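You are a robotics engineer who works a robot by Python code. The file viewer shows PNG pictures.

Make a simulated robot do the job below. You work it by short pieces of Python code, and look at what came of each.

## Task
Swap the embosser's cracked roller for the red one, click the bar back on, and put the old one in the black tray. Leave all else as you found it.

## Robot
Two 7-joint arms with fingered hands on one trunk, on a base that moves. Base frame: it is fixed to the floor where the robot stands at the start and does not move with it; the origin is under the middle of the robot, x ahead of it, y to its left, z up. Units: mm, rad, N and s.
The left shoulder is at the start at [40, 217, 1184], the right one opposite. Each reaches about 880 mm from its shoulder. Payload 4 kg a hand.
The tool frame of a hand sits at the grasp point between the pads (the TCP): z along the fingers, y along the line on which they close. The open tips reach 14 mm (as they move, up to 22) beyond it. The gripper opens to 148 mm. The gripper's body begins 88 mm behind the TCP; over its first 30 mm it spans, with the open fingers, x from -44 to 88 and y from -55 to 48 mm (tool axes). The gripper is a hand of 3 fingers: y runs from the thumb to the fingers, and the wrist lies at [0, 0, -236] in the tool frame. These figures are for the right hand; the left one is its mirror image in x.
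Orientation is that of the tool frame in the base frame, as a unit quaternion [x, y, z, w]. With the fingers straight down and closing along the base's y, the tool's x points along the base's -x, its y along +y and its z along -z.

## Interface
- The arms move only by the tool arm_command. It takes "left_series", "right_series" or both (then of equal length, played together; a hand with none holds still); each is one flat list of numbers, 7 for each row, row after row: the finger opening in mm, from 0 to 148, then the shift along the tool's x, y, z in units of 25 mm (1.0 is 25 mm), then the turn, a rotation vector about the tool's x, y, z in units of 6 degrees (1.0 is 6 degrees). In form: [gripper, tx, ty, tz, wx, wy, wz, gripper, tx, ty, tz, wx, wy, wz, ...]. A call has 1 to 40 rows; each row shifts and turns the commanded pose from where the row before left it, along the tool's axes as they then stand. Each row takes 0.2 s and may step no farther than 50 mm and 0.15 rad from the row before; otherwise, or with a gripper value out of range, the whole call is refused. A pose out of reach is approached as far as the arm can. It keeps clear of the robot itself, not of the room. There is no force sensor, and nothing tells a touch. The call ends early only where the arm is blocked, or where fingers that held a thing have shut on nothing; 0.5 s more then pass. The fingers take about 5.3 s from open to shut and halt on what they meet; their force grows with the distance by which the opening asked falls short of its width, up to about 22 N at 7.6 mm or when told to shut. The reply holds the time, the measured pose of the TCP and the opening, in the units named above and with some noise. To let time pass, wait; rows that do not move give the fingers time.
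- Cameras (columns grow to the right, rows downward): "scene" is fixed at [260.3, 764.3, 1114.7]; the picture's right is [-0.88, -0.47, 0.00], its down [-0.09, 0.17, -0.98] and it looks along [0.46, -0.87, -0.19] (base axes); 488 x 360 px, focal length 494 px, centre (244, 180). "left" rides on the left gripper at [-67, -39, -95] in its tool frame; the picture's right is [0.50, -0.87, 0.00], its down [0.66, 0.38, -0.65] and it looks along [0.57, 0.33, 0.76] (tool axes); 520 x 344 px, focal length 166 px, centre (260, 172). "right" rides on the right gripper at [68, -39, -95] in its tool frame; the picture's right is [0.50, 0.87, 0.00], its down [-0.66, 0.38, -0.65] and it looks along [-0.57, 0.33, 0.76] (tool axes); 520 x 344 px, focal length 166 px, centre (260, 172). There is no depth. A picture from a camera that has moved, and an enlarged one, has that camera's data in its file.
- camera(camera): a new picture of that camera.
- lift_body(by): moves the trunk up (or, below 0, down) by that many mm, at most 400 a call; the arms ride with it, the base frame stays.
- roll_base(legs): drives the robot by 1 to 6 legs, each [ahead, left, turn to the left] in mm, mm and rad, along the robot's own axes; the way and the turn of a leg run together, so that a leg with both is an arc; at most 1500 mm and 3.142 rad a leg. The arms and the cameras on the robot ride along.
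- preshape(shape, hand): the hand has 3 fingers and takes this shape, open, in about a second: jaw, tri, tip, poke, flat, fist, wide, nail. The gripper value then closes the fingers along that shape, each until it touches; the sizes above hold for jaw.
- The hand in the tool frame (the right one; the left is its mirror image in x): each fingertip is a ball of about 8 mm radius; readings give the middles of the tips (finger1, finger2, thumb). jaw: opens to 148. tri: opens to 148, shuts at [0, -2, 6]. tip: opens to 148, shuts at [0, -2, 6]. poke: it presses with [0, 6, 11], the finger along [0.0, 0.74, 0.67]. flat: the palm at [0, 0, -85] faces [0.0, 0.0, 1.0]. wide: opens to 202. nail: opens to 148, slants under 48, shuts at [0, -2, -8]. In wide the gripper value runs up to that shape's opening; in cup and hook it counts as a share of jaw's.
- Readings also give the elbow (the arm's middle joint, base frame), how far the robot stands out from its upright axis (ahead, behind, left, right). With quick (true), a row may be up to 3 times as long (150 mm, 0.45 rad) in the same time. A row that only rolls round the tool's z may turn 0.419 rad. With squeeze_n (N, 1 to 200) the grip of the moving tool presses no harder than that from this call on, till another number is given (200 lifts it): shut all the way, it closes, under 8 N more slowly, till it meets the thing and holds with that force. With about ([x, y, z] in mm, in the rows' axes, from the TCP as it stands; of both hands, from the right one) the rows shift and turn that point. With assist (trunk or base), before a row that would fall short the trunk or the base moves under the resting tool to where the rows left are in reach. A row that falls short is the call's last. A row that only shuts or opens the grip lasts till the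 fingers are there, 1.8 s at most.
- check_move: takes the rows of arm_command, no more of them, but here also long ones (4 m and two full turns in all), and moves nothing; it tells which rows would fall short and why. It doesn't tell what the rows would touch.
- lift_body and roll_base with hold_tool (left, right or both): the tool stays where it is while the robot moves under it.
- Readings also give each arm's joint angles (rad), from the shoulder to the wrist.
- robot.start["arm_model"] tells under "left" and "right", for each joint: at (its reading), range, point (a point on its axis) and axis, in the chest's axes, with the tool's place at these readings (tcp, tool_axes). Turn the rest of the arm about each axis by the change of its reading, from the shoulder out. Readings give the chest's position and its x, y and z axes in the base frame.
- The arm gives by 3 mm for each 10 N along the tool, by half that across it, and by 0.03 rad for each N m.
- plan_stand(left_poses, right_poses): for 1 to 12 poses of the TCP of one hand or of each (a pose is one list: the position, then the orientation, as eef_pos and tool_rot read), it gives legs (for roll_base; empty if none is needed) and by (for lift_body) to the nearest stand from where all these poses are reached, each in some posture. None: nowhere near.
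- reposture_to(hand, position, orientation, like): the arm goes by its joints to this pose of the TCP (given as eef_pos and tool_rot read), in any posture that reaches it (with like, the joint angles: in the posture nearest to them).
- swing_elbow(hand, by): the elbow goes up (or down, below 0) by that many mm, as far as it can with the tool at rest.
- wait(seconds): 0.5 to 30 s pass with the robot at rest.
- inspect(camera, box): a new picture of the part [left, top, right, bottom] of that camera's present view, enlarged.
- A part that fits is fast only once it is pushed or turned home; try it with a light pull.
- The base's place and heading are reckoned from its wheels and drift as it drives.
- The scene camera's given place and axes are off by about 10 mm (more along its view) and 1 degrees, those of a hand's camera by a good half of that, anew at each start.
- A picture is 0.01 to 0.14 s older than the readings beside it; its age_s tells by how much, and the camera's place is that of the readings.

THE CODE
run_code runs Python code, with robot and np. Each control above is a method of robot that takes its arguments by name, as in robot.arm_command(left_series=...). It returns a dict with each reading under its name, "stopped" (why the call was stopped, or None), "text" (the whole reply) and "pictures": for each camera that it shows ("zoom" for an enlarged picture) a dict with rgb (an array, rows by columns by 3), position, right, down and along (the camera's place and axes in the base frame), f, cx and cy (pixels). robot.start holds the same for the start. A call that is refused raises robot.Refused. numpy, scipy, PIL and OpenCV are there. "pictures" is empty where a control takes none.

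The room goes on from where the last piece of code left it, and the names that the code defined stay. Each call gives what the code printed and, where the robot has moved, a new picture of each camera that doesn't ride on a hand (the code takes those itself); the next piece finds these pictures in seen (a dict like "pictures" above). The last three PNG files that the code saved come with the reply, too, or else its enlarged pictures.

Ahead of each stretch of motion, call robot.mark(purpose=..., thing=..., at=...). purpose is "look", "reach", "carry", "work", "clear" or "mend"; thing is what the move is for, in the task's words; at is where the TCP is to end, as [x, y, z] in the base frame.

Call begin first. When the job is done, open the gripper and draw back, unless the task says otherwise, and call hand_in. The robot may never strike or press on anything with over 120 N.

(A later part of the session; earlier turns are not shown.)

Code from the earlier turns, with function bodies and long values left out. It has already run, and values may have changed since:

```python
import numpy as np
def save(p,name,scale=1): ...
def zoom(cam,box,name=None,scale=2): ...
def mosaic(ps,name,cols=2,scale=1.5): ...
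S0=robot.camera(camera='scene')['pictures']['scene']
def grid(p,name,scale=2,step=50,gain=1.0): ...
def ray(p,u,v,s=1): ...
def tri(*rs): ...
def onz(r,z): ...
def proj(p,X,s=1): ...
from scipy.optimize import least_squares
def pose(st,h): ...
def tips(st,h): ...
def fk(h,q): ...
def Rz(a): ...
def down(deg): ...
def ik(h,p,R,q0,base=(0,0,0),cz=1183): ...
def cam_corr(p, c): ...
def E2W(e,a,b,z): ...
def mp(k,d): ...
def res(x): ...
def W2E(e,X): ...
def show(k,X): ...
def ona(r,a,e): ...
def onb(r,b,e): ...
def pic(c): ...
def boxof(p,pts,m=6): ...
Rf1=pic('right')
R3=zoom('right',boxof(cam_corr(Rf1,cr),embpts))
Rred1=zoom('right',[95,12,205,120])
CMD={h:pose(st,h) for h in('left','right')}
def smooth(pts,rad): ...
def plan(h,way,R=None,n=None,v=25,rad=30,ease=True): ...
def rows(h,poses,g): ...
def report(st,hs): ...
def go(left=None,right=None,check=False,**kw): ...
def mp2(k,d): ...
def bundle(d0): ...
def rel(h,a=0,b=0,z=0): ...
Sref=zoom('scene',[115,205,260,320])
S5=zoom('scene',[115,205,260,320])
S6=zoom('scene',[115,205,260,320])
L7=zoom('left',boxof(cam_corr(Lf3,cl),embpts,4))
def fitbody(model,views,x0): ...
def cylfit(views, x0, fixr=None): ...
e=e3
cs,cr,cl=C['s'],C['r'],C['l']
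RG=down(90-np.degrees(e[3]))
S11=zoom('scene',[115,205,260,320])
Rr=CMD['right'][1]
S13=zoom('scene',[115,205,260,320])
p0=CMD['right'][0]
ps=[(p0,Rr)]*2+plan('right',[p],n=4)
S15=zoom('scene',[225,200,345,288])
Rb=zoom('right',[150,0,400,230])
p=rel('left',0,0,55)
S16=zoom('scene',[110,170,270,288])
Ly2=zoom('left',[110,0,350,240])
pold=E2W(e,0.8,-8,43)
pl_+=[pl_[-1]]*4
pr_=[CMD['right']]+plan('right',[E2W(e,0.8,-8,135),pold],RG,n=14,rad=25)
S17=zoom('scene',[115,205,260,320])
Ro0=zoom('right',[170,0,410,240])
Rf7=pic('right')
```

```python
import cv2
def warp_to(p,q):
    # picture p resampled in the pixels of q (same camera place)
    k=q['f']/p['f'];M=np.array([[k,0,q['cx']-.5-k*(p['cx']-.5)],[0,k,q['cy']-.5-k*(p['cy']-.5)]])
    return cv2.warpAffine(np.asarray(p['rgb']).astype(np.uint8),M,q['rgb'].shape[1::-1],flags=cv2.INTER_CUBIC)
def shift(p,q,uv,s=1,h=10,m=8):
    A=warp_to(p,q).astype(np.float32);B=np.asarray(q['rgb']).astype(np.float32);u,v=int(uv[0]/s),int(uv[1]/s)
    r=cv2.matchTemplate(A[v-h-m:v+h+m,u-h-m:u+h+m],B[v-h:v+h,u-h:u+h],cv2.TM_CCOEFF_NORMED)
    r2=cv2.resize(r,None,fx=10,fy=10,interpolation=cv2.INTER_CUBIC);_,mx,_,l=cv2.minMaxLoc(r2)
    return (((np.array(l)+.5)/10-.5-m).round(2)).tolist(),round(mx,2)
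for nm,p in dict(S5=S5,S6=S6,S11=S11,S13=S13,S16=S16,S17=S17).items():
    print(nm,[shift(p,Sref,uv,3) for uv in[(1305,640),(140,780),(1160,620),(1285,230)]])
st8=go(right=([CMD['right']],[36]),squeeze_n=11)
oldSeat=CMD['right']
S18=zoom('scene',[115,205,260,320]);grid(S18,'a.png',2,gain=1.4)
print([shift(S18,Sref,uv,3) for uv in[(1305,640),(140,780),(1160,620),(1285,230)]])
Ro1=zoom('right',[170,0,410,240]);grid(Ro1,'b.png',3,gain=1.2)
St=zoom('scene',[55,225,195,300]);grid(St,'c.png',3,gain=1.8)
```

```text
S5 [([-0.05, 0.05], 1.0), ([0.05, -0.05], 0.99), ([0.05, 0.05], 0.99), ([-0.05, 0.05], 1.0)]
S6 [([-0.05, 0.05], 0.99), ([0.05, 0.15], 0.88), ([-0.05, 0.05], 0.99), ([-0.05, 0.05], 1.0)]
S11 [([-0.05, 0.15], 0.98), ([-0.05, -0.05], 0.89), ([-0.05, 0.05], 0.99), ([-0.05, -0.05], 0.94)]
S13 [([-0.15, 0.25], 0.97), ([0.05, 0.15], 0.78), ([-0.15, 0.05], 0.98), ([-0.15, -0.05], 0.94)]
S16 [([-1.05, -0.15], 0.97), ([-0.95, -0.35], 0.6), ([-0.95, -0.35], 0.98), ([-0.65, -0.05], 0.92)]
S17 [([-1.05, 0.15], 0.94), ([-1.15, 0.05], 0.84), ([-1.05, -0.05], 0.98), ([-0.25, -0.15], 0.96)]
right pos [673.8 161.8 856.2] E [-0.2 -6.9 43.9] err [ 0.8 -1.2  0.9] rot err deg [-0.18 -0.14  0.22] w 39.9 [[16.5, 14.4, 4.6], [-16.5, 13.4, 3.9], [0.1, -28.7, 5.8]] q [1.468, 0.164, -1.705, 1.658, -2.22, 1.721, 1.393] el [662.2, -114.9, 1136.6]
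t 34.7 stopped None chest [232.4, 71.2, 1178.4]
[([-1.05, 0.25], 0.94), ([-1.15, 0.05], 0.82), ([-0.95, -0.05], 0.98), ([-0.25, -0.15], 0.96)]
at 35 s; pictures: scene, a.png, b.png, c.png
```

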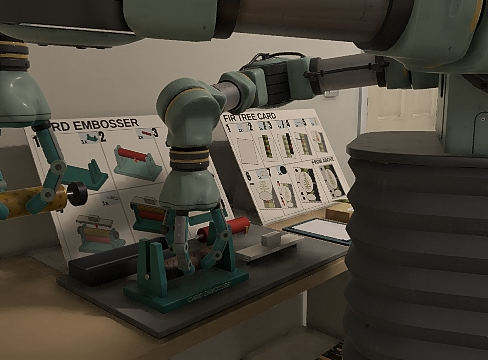

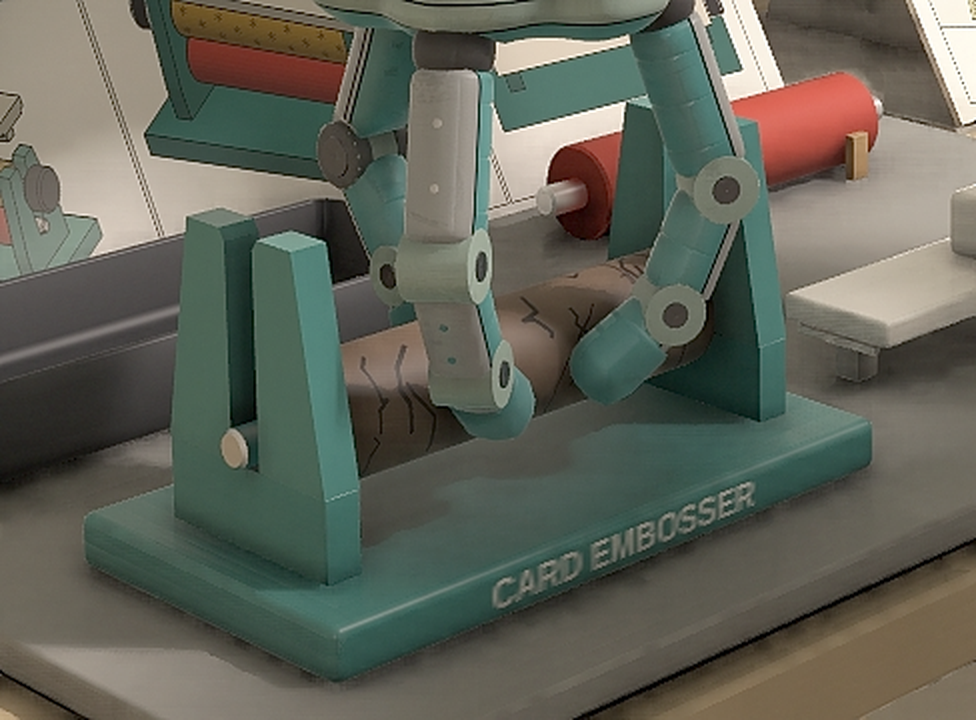

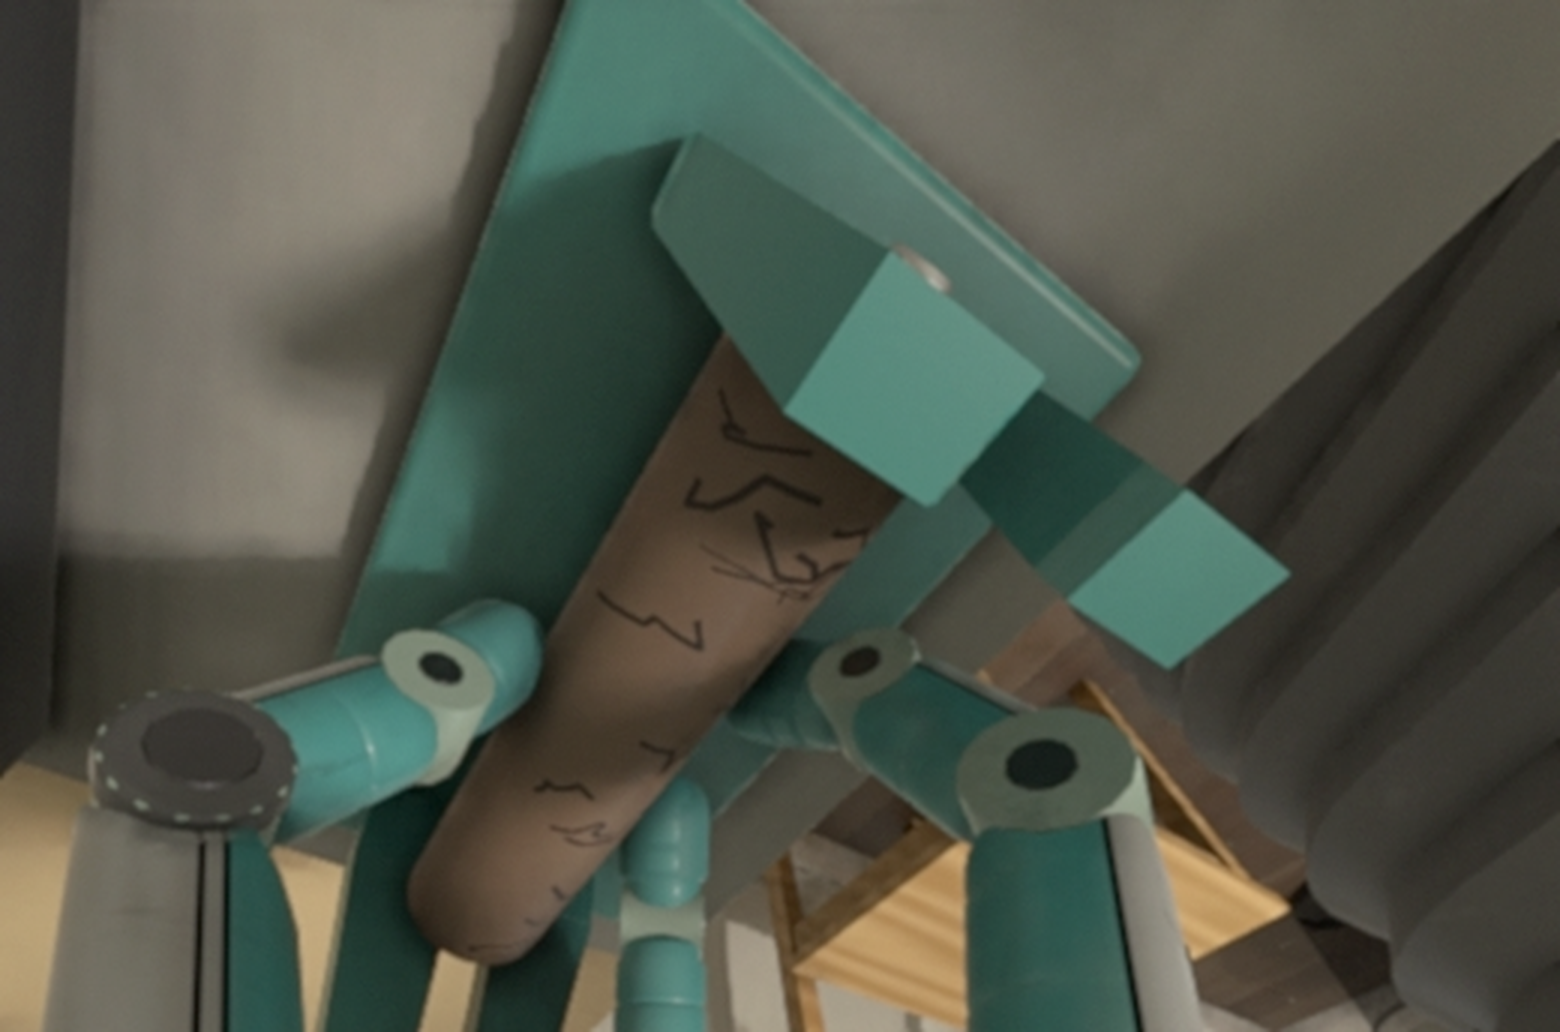

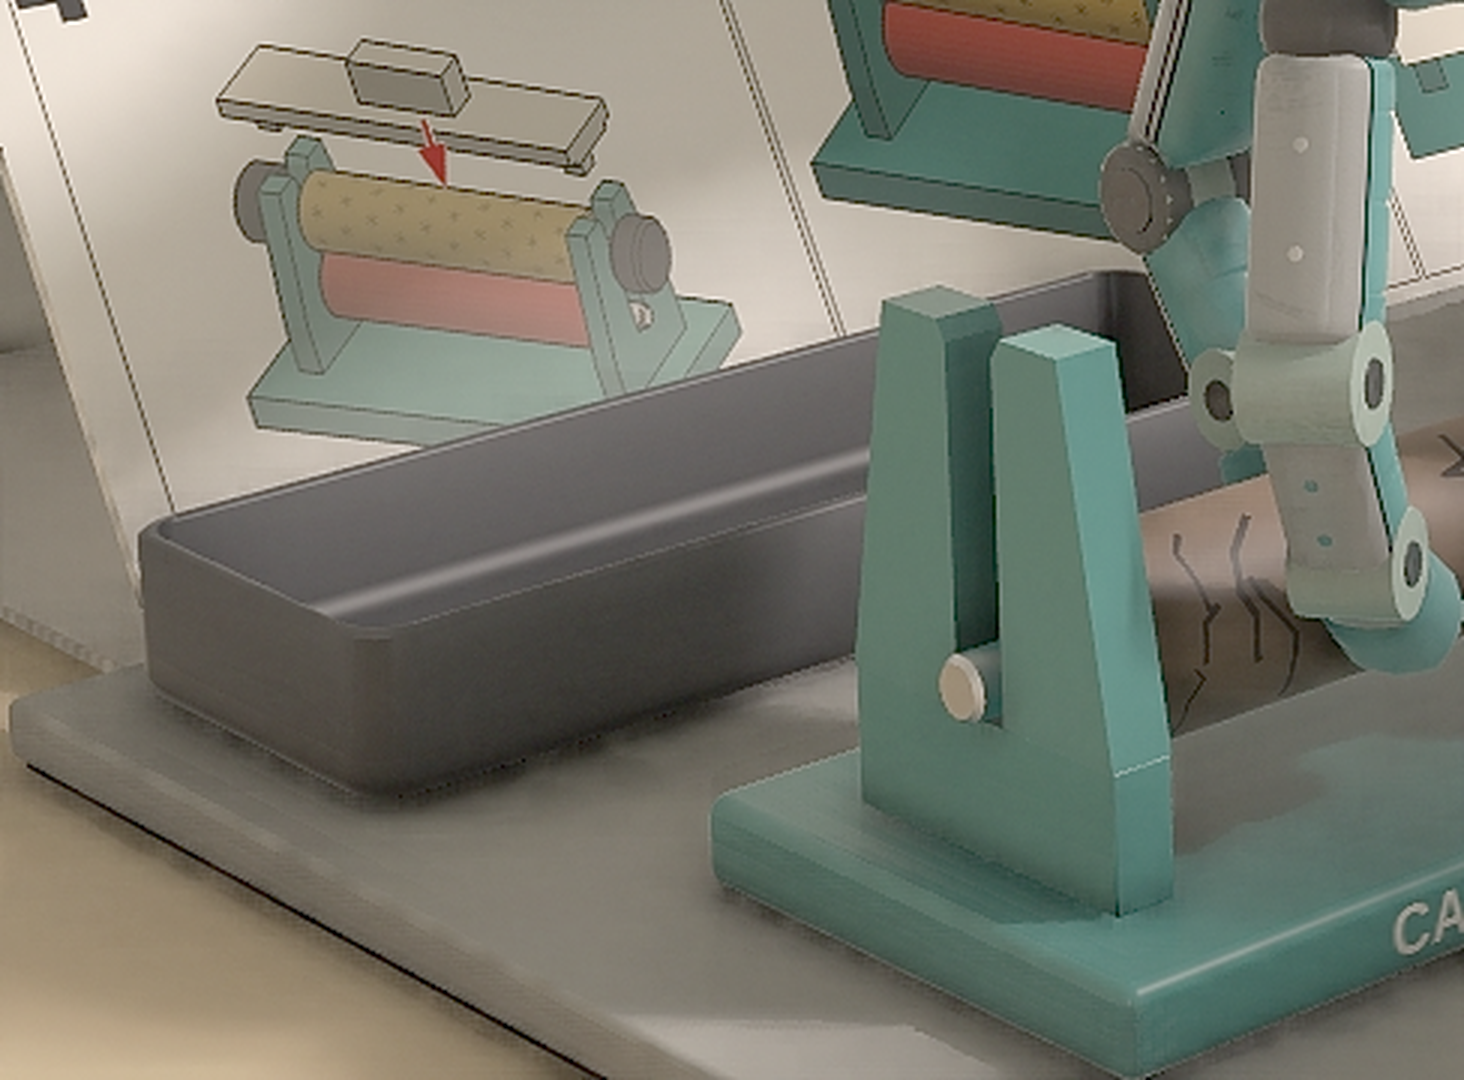

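```python
r3=cam_corr(R3,cr);stc=cam_corr(St,cs);s16=cam_corr(S16,cs)
for k,rs in dict(FL=[ray(r3,650,970,3),ray(stc,367,641,3),ray(cam_corr(Rf7,cr),304,562,3)],FR=[ray(r3,243,522,3),ray(s16,695,668,3),ray(cam_corr(L7,cl),1480,612,3)],BR=[ray(r3,55,675,3),ray(stc,1118,265,3),ray(s16,475,606,3)],BL=[ray(stc,133,529,3),ray(cam_corr(Rf1,cr),521,385,2)]).items():
    X,er=tri(*rs);show(k,X);print(er)
show('cardBL',onz(ray(stc,150,640,3),e[2]-6));show('cardBR',tri(ray(s16,1405,500,3),ray(cam_corr(Rf1,cr),187,76,2))[0])
show('cardTL',tri(ray(cam_corr(S0,cs),68,363,3),ray(cam_corr(Rf1,cr),386,603,2))[0])
grid(Rred1,'a.png',3,gain=1.5)
Sred=zoom('scene',[188,205,258,257]);grid(Sred,'b.png',2,gain=1.5)
show('redL',tri(ray(s16,793,614,3),ray(cam_corr(Rred1,cr),393,313))[0])
```

```text
FL [815.5 234.7 837.2] [107.6 110.5  25. ]
[1.9, 1.3, 1.0]
FR [762.3  46.  839.5] [-88.5 109.   27.3]
[1.3, 1.4, 1.4]
BR [830.3  28.8 840. ] [-87.1 179.2  27.8]
[0.2, 0.1, 0.1]
BL [883.9 215.2 836.7] [106.8 181.6  24.5]
[2.4, 2.4]
cardBL [912.1 189.6 806.3] [ 89.7 215.5  -6. ]
cardBR [ 747.4 -199.4  826. ] [-329.1  159.6   13.8]
cardTL [1041.6  157.2 1063.7] [ 92.7 349.  251.5]
redL [787.9 -31.5 827.6] [-156.4  154.2   15.4]
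at 35 s; pictures: a.png, b.png
```

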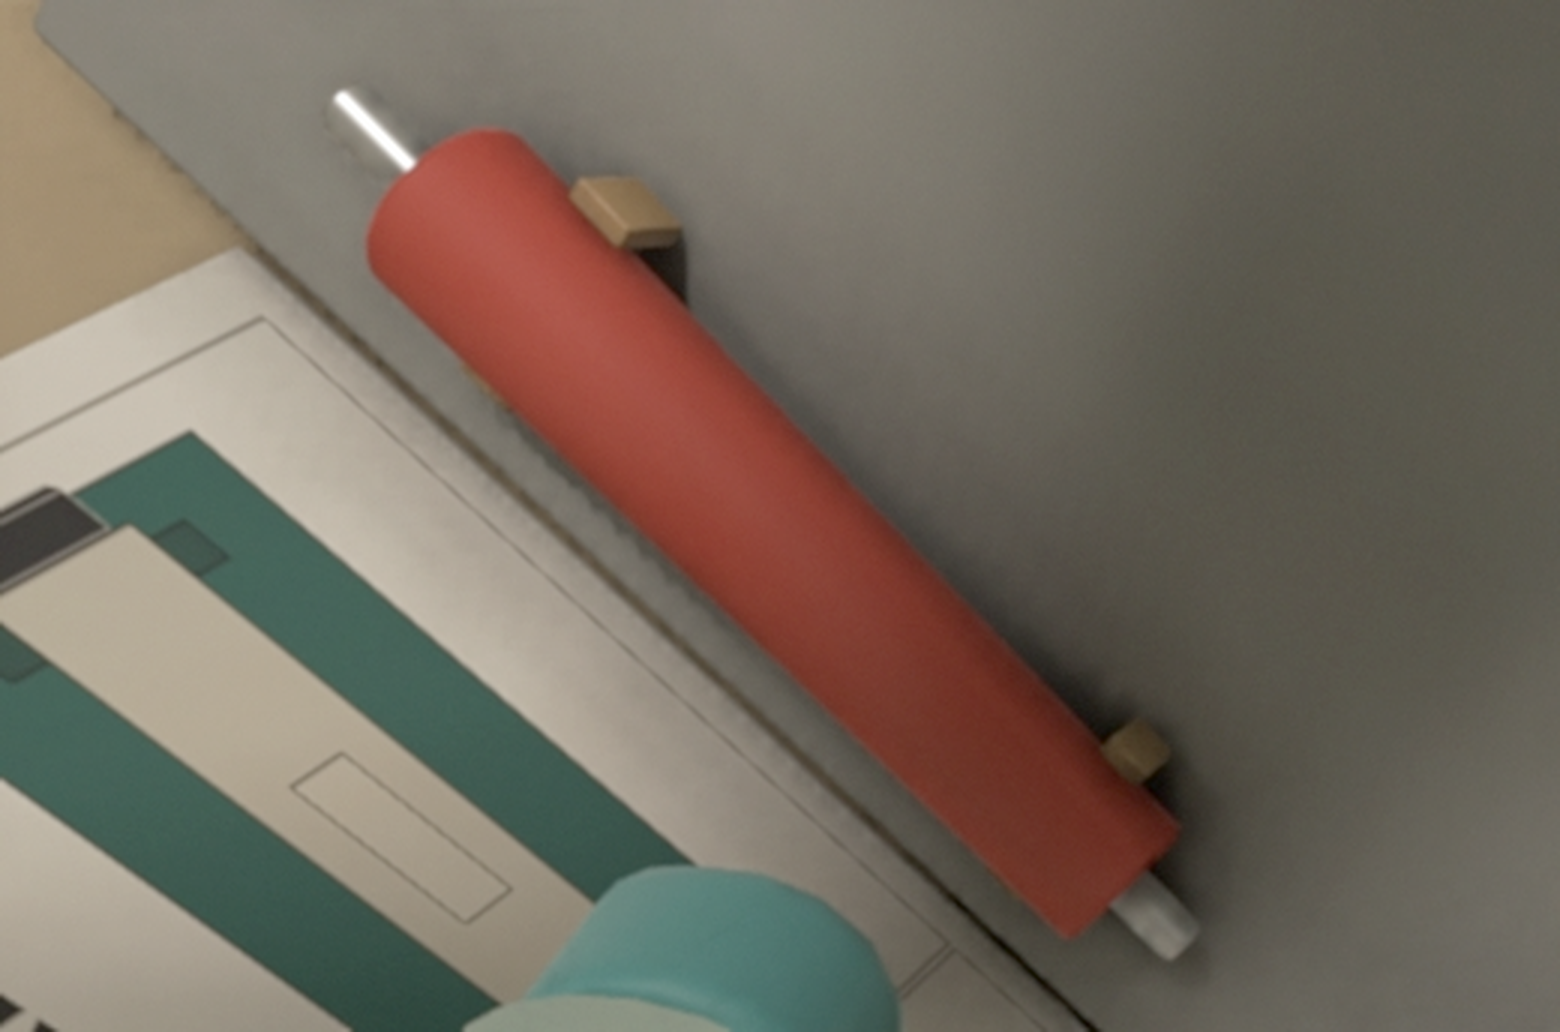

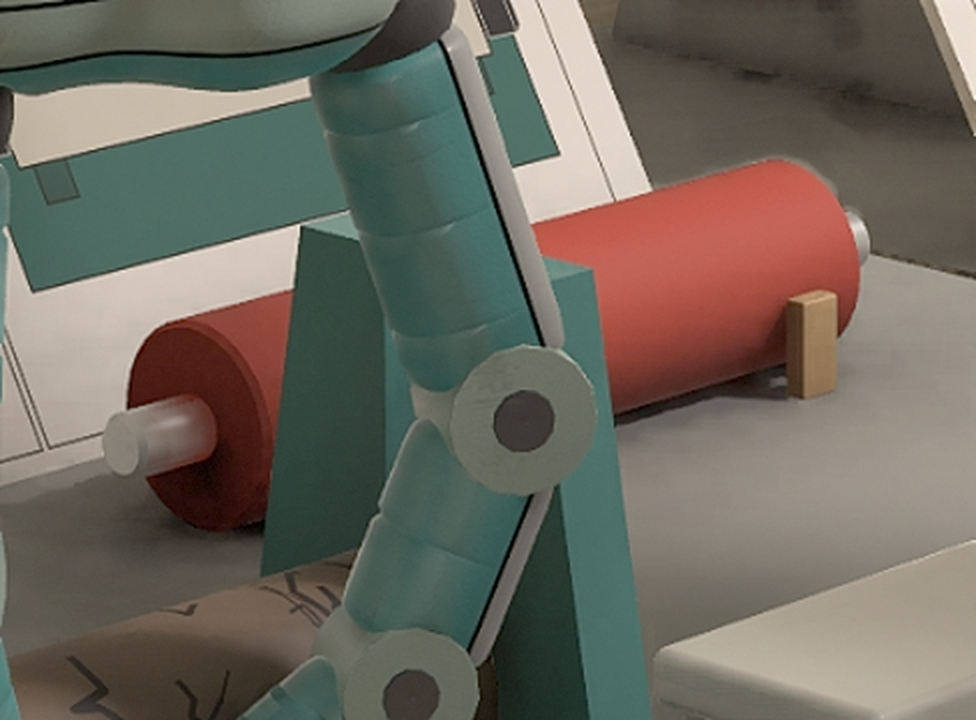

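```python
ptr=E2W(e,10,136.5,35)
robot.mark(purpose='carry',thing='cracked roller',at=[float(x) for x in ptr])
a=plan('right',[rel('right',0,0,92),E2W(e,10,136.5,125),ptr],n=19,rad=32)
print([W2E(e,x[0]).round().tolist() for x in a])
st9=go(right=(a,36))
St2=zoom('scene',[65,215,175,296]);grid(St2,'a.png',3,gain=1.8)
Ro2=zoom('right',[170,0,410,240]);grid(Ro2,'b.png',3,gain=1.4)
print([shift(zoom('scene',[115,205,260,320]),Sref,uv,3) for uv in[(1305,640),(140,780),(1160,620),(1285,230)]])
```

```text
[[1.0, -8.0, 50.0], [1.0, -8.0, 60.0], [1.0, -8.0, 73.0], [1.0, -8.0, 88.0], [1.0, -8.0, 105.0], [1.0, -3.0, 122.0], [2.0, 13.0, 132.0], [3.0, 33.0, 132.0], [5.0, 54.0, 131.0], [6.0, 75.0, 129.0], [7.0, 96.0, 128.0], [9.0, 116.0, 125.0], [10.0, 131.0, 114.0], [10.0, 136.0, 97.0], [10.0, 136.0, 80.0], [10.0, 136.0, 65.0], [10.0, 136.0, 52.0], [10.0, 136.0, 42.0], [10.0, 136.0, 35.0]]
right pos [817.1 132.6 847.6] E [  9.6 139.   35.3] err [ 2.3 -1.1  0.3] rot err deg [-0.18 -0.14 -0.19] w 40.4 [[17.9, 12.2, 4.2], [-17.7, 10.6, 4.7], [0.5, -31.1, 6.0]] q [1.48, 0.12, -1.731, 1.072, -2.07, 1.642, 0.887] el [659.7, -102.3, 1140.9]
t 39.2 stopped None chest [233.7, 72.1, 1179.1]
[([-1.05, 0.25], 0.93), ([-0.95, -4.75], 0.67), ([-1.05, -0.15], 0.96), ([-0.25, -0.15], 0.96)]
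at 39 s; pictures: scene, a.png, b.png
```

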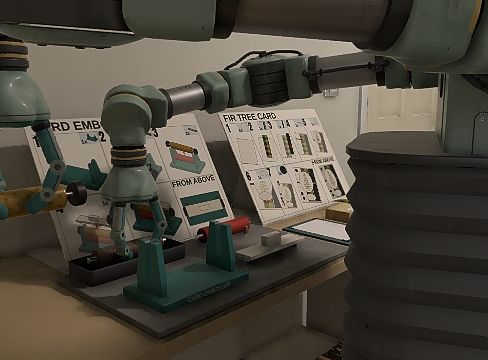

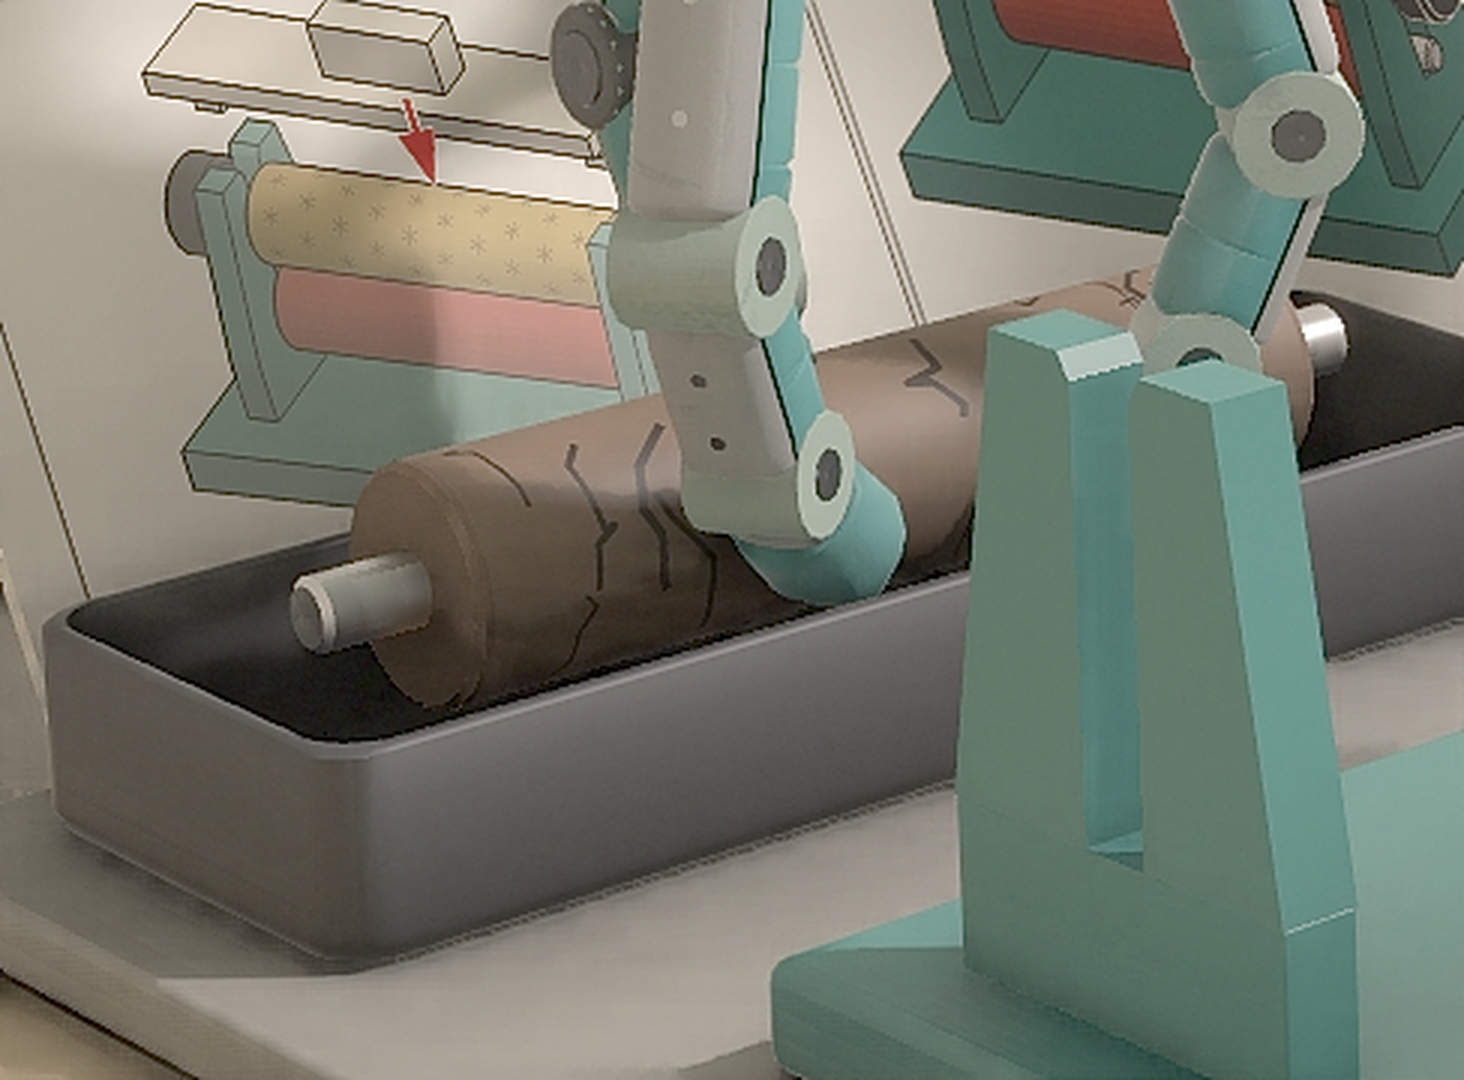

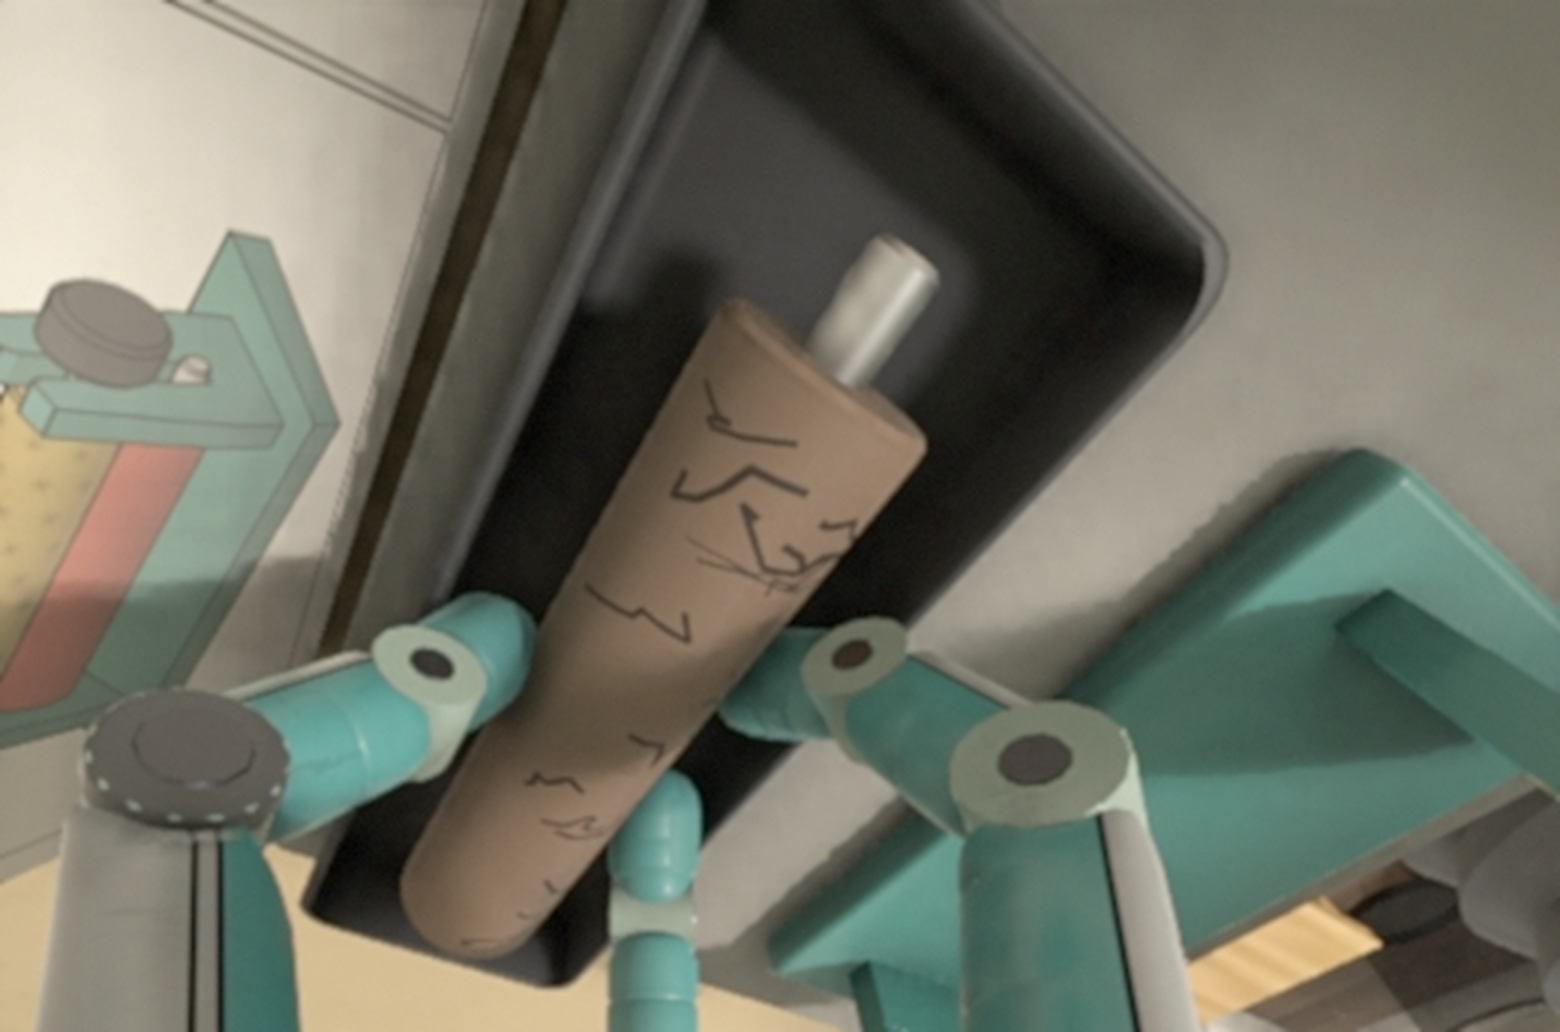

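```python
p=rel('right',0,-3,-6.5);Rr=CMD['right'][1]
robot.mark(purpose='carry',thing='cracked roller',at=[float(x) for x in p])
st=go(right=(plan('right',[rel('right',0,-2.5,-3),p],n=3,rad=2),36))
robot.mark(purpose='clear',thing='cracked roller',at=[float(x) for x in p])
st=go(right=([(p,Rr),(p+[0,0,.7],Rr),(p+[0,0,2],Rr)],[41,45,49]))
St3=zoom('scene',[65,215,175,296]);grid(St3,'a.png',3,gain=1.8)
Ro3=zoom('right',[170,0,410,240]);grid(Ro3,'b.png',3,gain=1.4)
```

```text
right pos [813.1 134.7 841.1] E [ 10.5 134.6  28.8] err [1.2 0.2 0.3] rot err deg [-0.18 -0.14 -0.1 ] w 40.4 [[17.9, 12.2, 4.2], [-17.7, 10.6, 4.7], [0.5, -31.1, 6.0]] q [1.47, 0.12, -1.733, 1.079, -2.075, 1.632, 0.899] el [660.3, -97.9, 1134.0]
t 40.2 stopped None chest [233.8, 72.1, 1179.0]
right pos [813.3 133.9 843.3] E [  9.8 135.   31. ] err [ 1.4 -0.6  0.5] rot err deg [-0.04 -0.32 -0.19] w 48.4 [[26.3, 16.2, 5.3], [-26.9, 15.1, 5.1], [-0.6, -33.3, 5.3]] q [1.471, 0.122, -1.733, 1.086, -2.075, 1.634, 0.904] el [657.7, -98.2, 1138.5]
t 42.4 stopped None chest [233.5, 72.0, 1179.1]
at 42 s; pictures: scene, a.png, b.png
```

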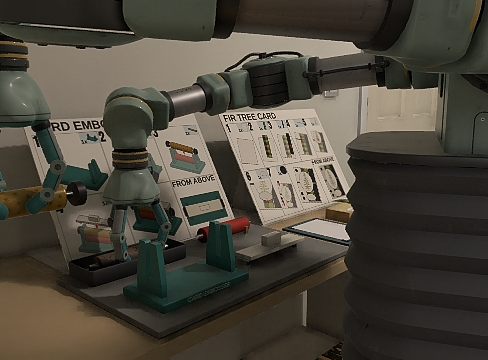

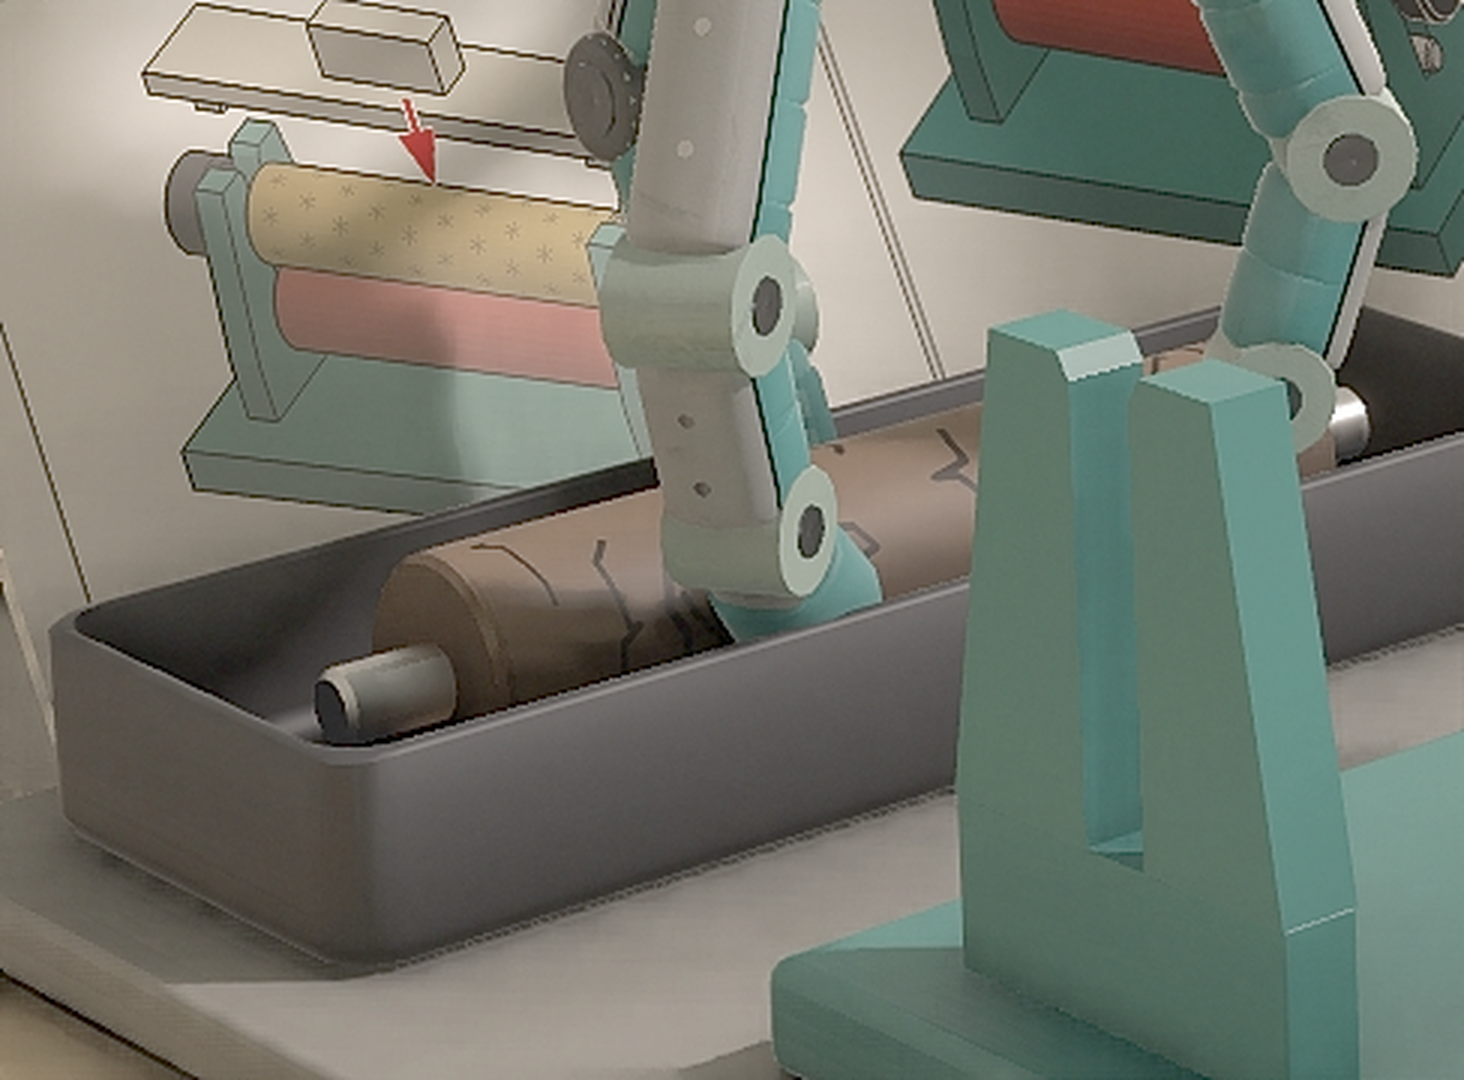

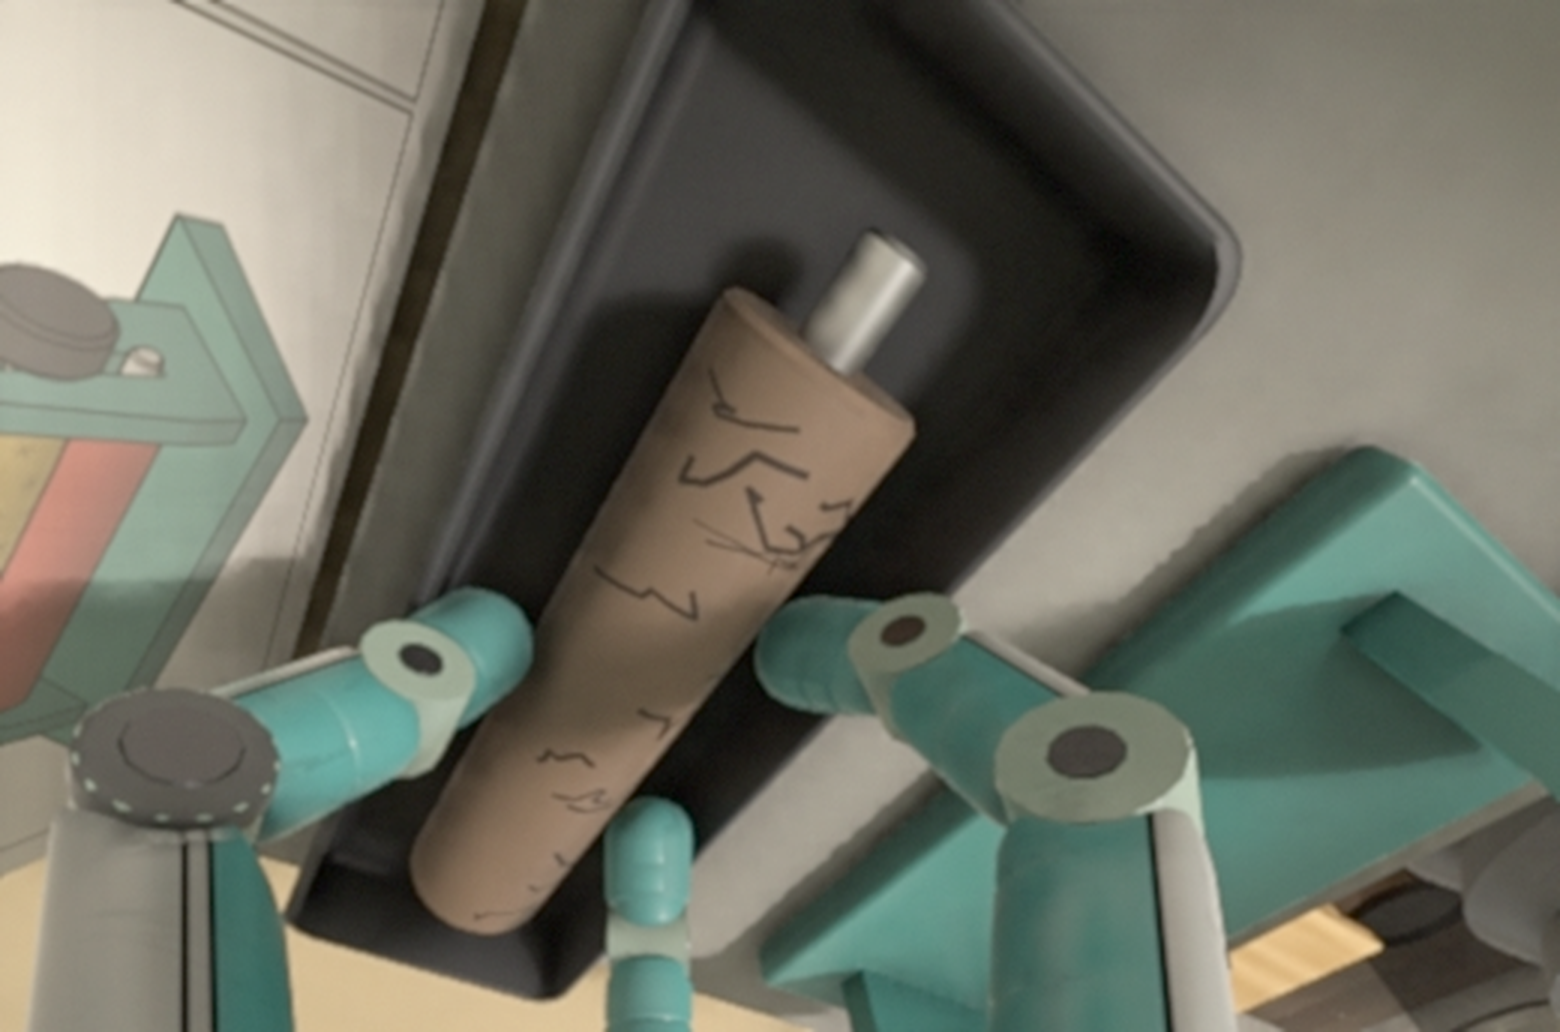

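```python
rr=cam_corr(Rred1,cr)
A=onz(ray(rr,338,100,3),e[2]+15);B=onz(ray(rr,1184,945,3),e[2]+15);show('A',A);show('B',B)
cylfit([(rr,3,[(385,282),(1050,922),(540,160),(1080,720)]),(cam_corr(Sred,cs),2,[(220,312),(740,165),(630,412),(760,374)])],[-236,154,15])
ac=W2E(e,(A+B)/2)[0];print(ac)
pr=E2W(e,ac+.5,145,55)
robot.mark(purpose='reach',thing='red roller',at=[float(x) for x in E2W(e,ac,145,20)])
a=plan('right',[rel('right',0,0,55),E2W(e,ac+.5,145,88),pr],RG,n=14,rad=30)
print([W2E(e,x[0]).round().tolist() for x in a])
st10=go(right=(a,[49,49]+[64]*12))
Rr0=zoom('right',[170,0,410,240]);grid(Rr0,'a.png',3,gain=1.3)
Sr0=zoom('scene',[180,190,270,257]);grid(Sr0,'b.png',2,gain=1.5)
```

```text
A [ 745.3 -183.6  827.3] [-314.3  153.4   15. ]
B [787.6 -30.6 827.3] [-155.6  153.7   15. ]
cyl b,z [152.7  15.7] db/da,dz/da deg [ 0.28 -0.34] r 15.92 [-0.62 -0.03 -0.6  -0.03  0.08  0.59  0.15  0.47]
-234.97930050481727
[[10.0, 133.0, 41.0], [10.0, 134.0, 57.0], [4.0, 134.0, 76.0], [-17.0, 135.0, 86.0], [-44.0, 136.0, 86.0], [-72.0, 137.0, 86.0], [-101.0, 139.0, 87.0], [-130.0, 140.0, 87.0], [-159.0, 141.0, 87.0], [-185.0, 143.0, 87.0], [-209.0, 144.0, 88.0], [-227.0, 145.0, 80.0], [-234.0, 145.0, 66.0], [-234.0, 145.0, 55.0]]
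right pos [ 756.8 -104.8  867.6] E [-235.3  143.6   55.3] err [-1.6 -0.5  0.3] rot err deg [-0.02 -0.16 -0.19] w 62.7 [[33.7, 19.6, 6.1], [-34.1, 20.0, 5.8], [-0.3, -39.8, 5.7]] q [1.55, 0.799, -1.777, 1.761, -2.119, 1.616, 0.909] el [604.8, -336.9, 1165.8]
t 46.5 stopped None chest [232.5, 71.2, 1178.1]
at 47 s; pictures: scene, a.png, b.png
```

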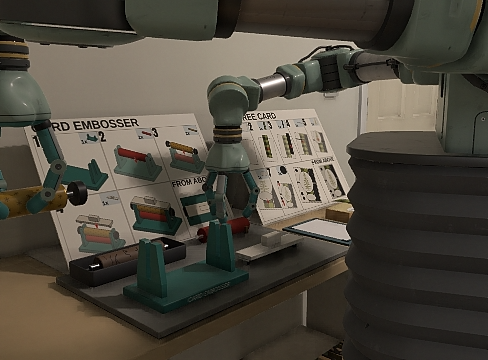

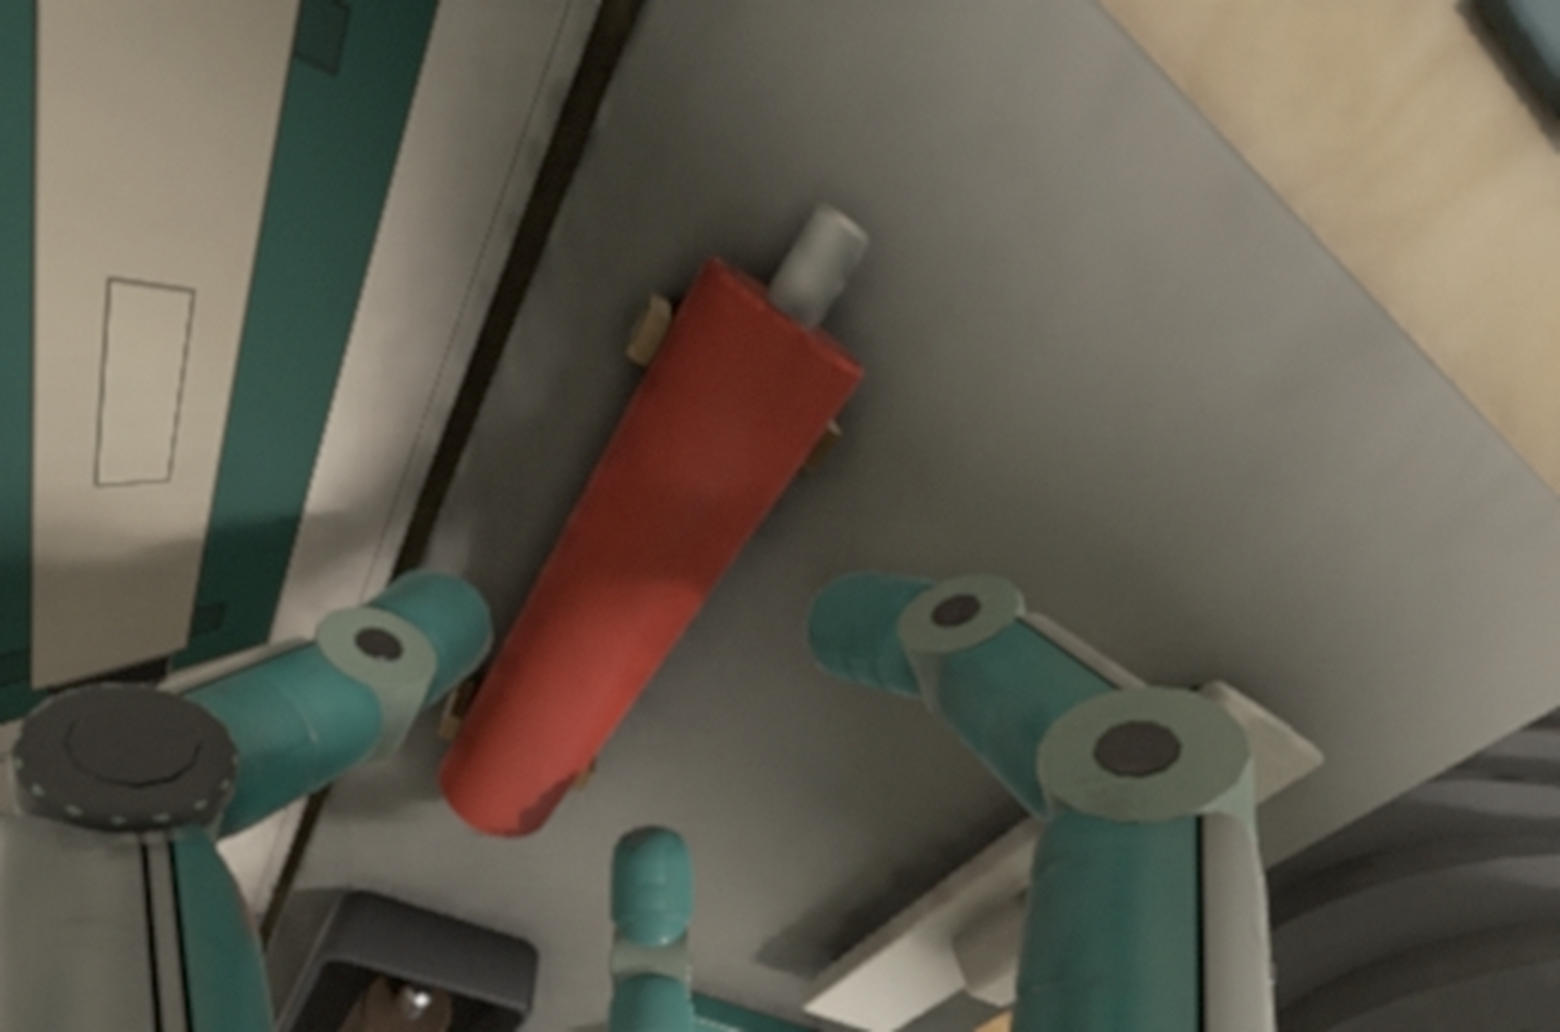

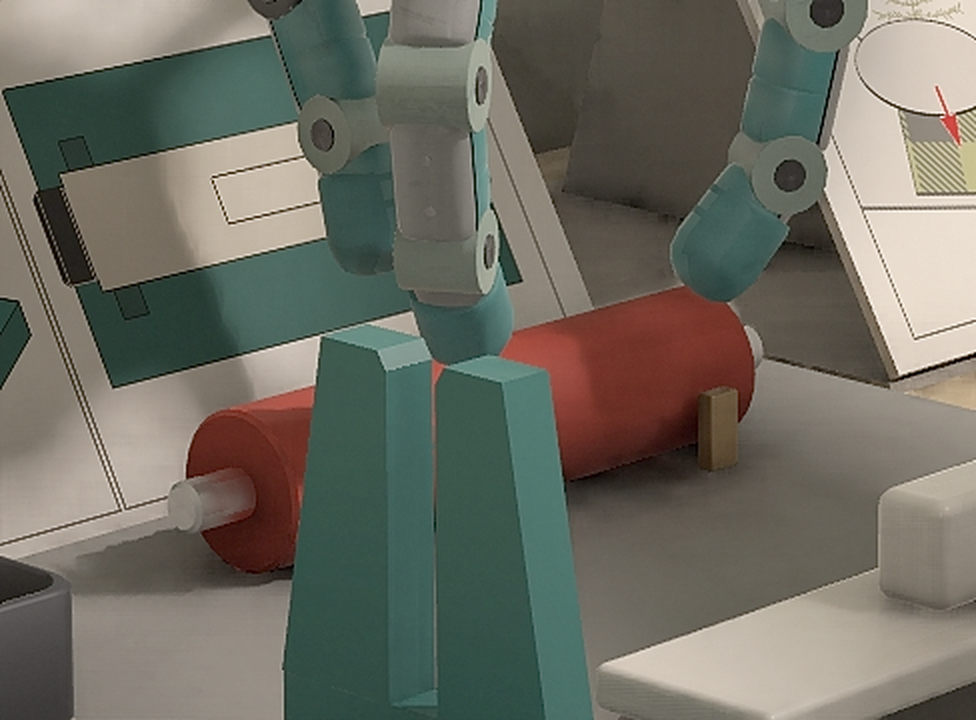

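```python
def tocam_tool(p,st,h,c):
    q=cam_corr(p,c);P_,R=pose(st,h);q=dict(q);q['position']=R.T@(q['position']-P_)
    for k in('right','down','along'): q[k]=R.T@q[k]
    return q
def inhand(q,sil,endc,axle,r=15.5,s=3):
    def f(x):
        c=np.array([0,x[0],x[1]]);ax=np.array([1,x[2],x[3]]);ax/=np.linalg.norm(ax);o=[]
        for uv in sil:
            oo,dd=ray(q,*uv,s);n=np.cross(dd,ax);o.append(abs((oo-c)@n)/np.linalg.norm(n)-r)
        return o
    x=least_squares(f,[-8,20,0,0]).x;c=np.array([0,x[0],x[1]]);ax=np.array([1,x[2],x[3]]);ax/=np.linalg.norm(ax)
    def along(uv):
        oo,dd=ray(q,*uv,s);t=np.linalg.lstsq(np.c_[ax,-dd],oo-c,rcond=None)[0];return t[0]
    print('y,z',x[:2].round(1),'dy/dx,dz/dx',np.degrees(x[2:]).round(2),'end',[round(along(u),1) for u in endc],'axle',[round(along(u),1) for u in axle],np.round(f(x),2))
    return x
def edge(p,a,b,s=3,n=12,w=12):
    # refine points on a straight edge from a to b (scaled px)
    im=cv2.GaussianBlur(np.asarray(p['rgb']).astype(np.float32),(0,0),0.8)
    from scipy.ndimage import map_coordinates
    a=np.array(a,float);b=np.array(b,float);t=(b-a)/np.linalg.norm(b-a);nn=np.array([-t[1],t[0]]);ks=np.linspace(0,1,n);off=[]
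    ww=np.arange(-w,w+.01,.25)
    for k in ks:
        g=0
        for j in(-6,-3,0,3,6):
            pts=(a+(b-a)*k+j*t+ww[:,None]*nn)/s-.5
            g=g+np.stack([map_coordinates(im[...,c],[pts[:,1],pts[:,0]],order=3) for c in range(3)],1)
        off.append(ww[np.argmax(np.linalg.norm(np.gradient(g,axis=0),axis=1))])
    off=np.array(off);m=least_squares(lambda x:x[0]+x[1]*ks-off,[np.median(off),0],loss='cauchy',f_scale=.7).x
    return [tuple(a+nn*m[0]),tuple(b+nn*(m[0]+m[1]))]
silO=edge(Ro2,(710,325),(555,597))+edge(Ro2,(912,472),(560,905));print(np.round(silO))
inhand(tocam_tool(Ro2,st9,'right',cr),silO,[(730,295),(932,440)],[(880,233),(941,273)])
silR=edge(Rr0,(695,283),(455,745))+edge(Rr0,(850,396),(562,797));print(np.round(silR))
inhand(tocam_tool(Rr0,st10,'right',cr),silR,[(712,254),(867,369)],[(822,203),(870,237)])
cylfit([(cam_corr(Rr0,cr),3,silR),(cam_corr(Sred,cs),2,[(220,312),(740,165),(630,412),(760,374)])],[-236,154,15])
```

```text
[[709. 324.]
 [556. 597.]
 [911. 471.]
 [557. 903.]]
y,z [-11.4   0.7] dy/dx,dz/dx [ 0.43 -0.04] end [np.float64(64.8), np.float64(65.4)] axle [np.float64(78.3), np.float64(78.8)] [-0.  0.  0.  0.]
[[694. 282.]
 [452. 743.]
 [850. 396.]
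 [564. 799.]]
y,z [-13.1  35.2] dy/dx,dz/dx [ 0.03 -0.42] end [np.float64(64.9), np.float64(64.9)] axle [np.float64(78.3), np.float64(78.7)] [-0. -0. -0.  0.]
cyl b,z [155.5  14.5] db/da,dz/da deg [ 0.21 -0.48] r 16.26 [-0.1  -0.08 -0.1  -0.08 -0.    0.2  -0.12  0.28]
at 47 s; pictures: none, as the robot has not moved
```

```python
p=rel('right',0,1.5,-34.5)
robot.mark(purpose='reach',thing='red roller',at=[float(x) for x in p])
st11=go(right=(plan('right',[p],n=4)+[(p,RG)]*2,[64,64,64,61,58,36]),squeeze_n=11)
Rr1=zoom('right',[170,0,410,240]);grid(Rr1,'a.png',3,gain=1.3)
Sr1=zoom('scene',[180,190,270,257]);grid(Sr1,'b.png',2,gain=1.5)
```

```text
right pos [ 759.4 -107.5  832.8] E [-237.3  146.8   20.5] err [-0.4 -2.8  0. ] rot err deg [-0.02 -0.16 -0.19] w 40.1 [[18.4, 12.5, 3.8], [-17.2, 13.7, 3.1], [-0.6, -29.3, 5.7]] q [1.478, 0.787, -1.78, 1.723, -2.147, 1.555, 0.922] el [608.7, -331.4, 1146.6]
t 49.4 stopped None chest [232.6, 71.3, 1178.1]
at 49 s; pictures: scene, a.png, b.png
```

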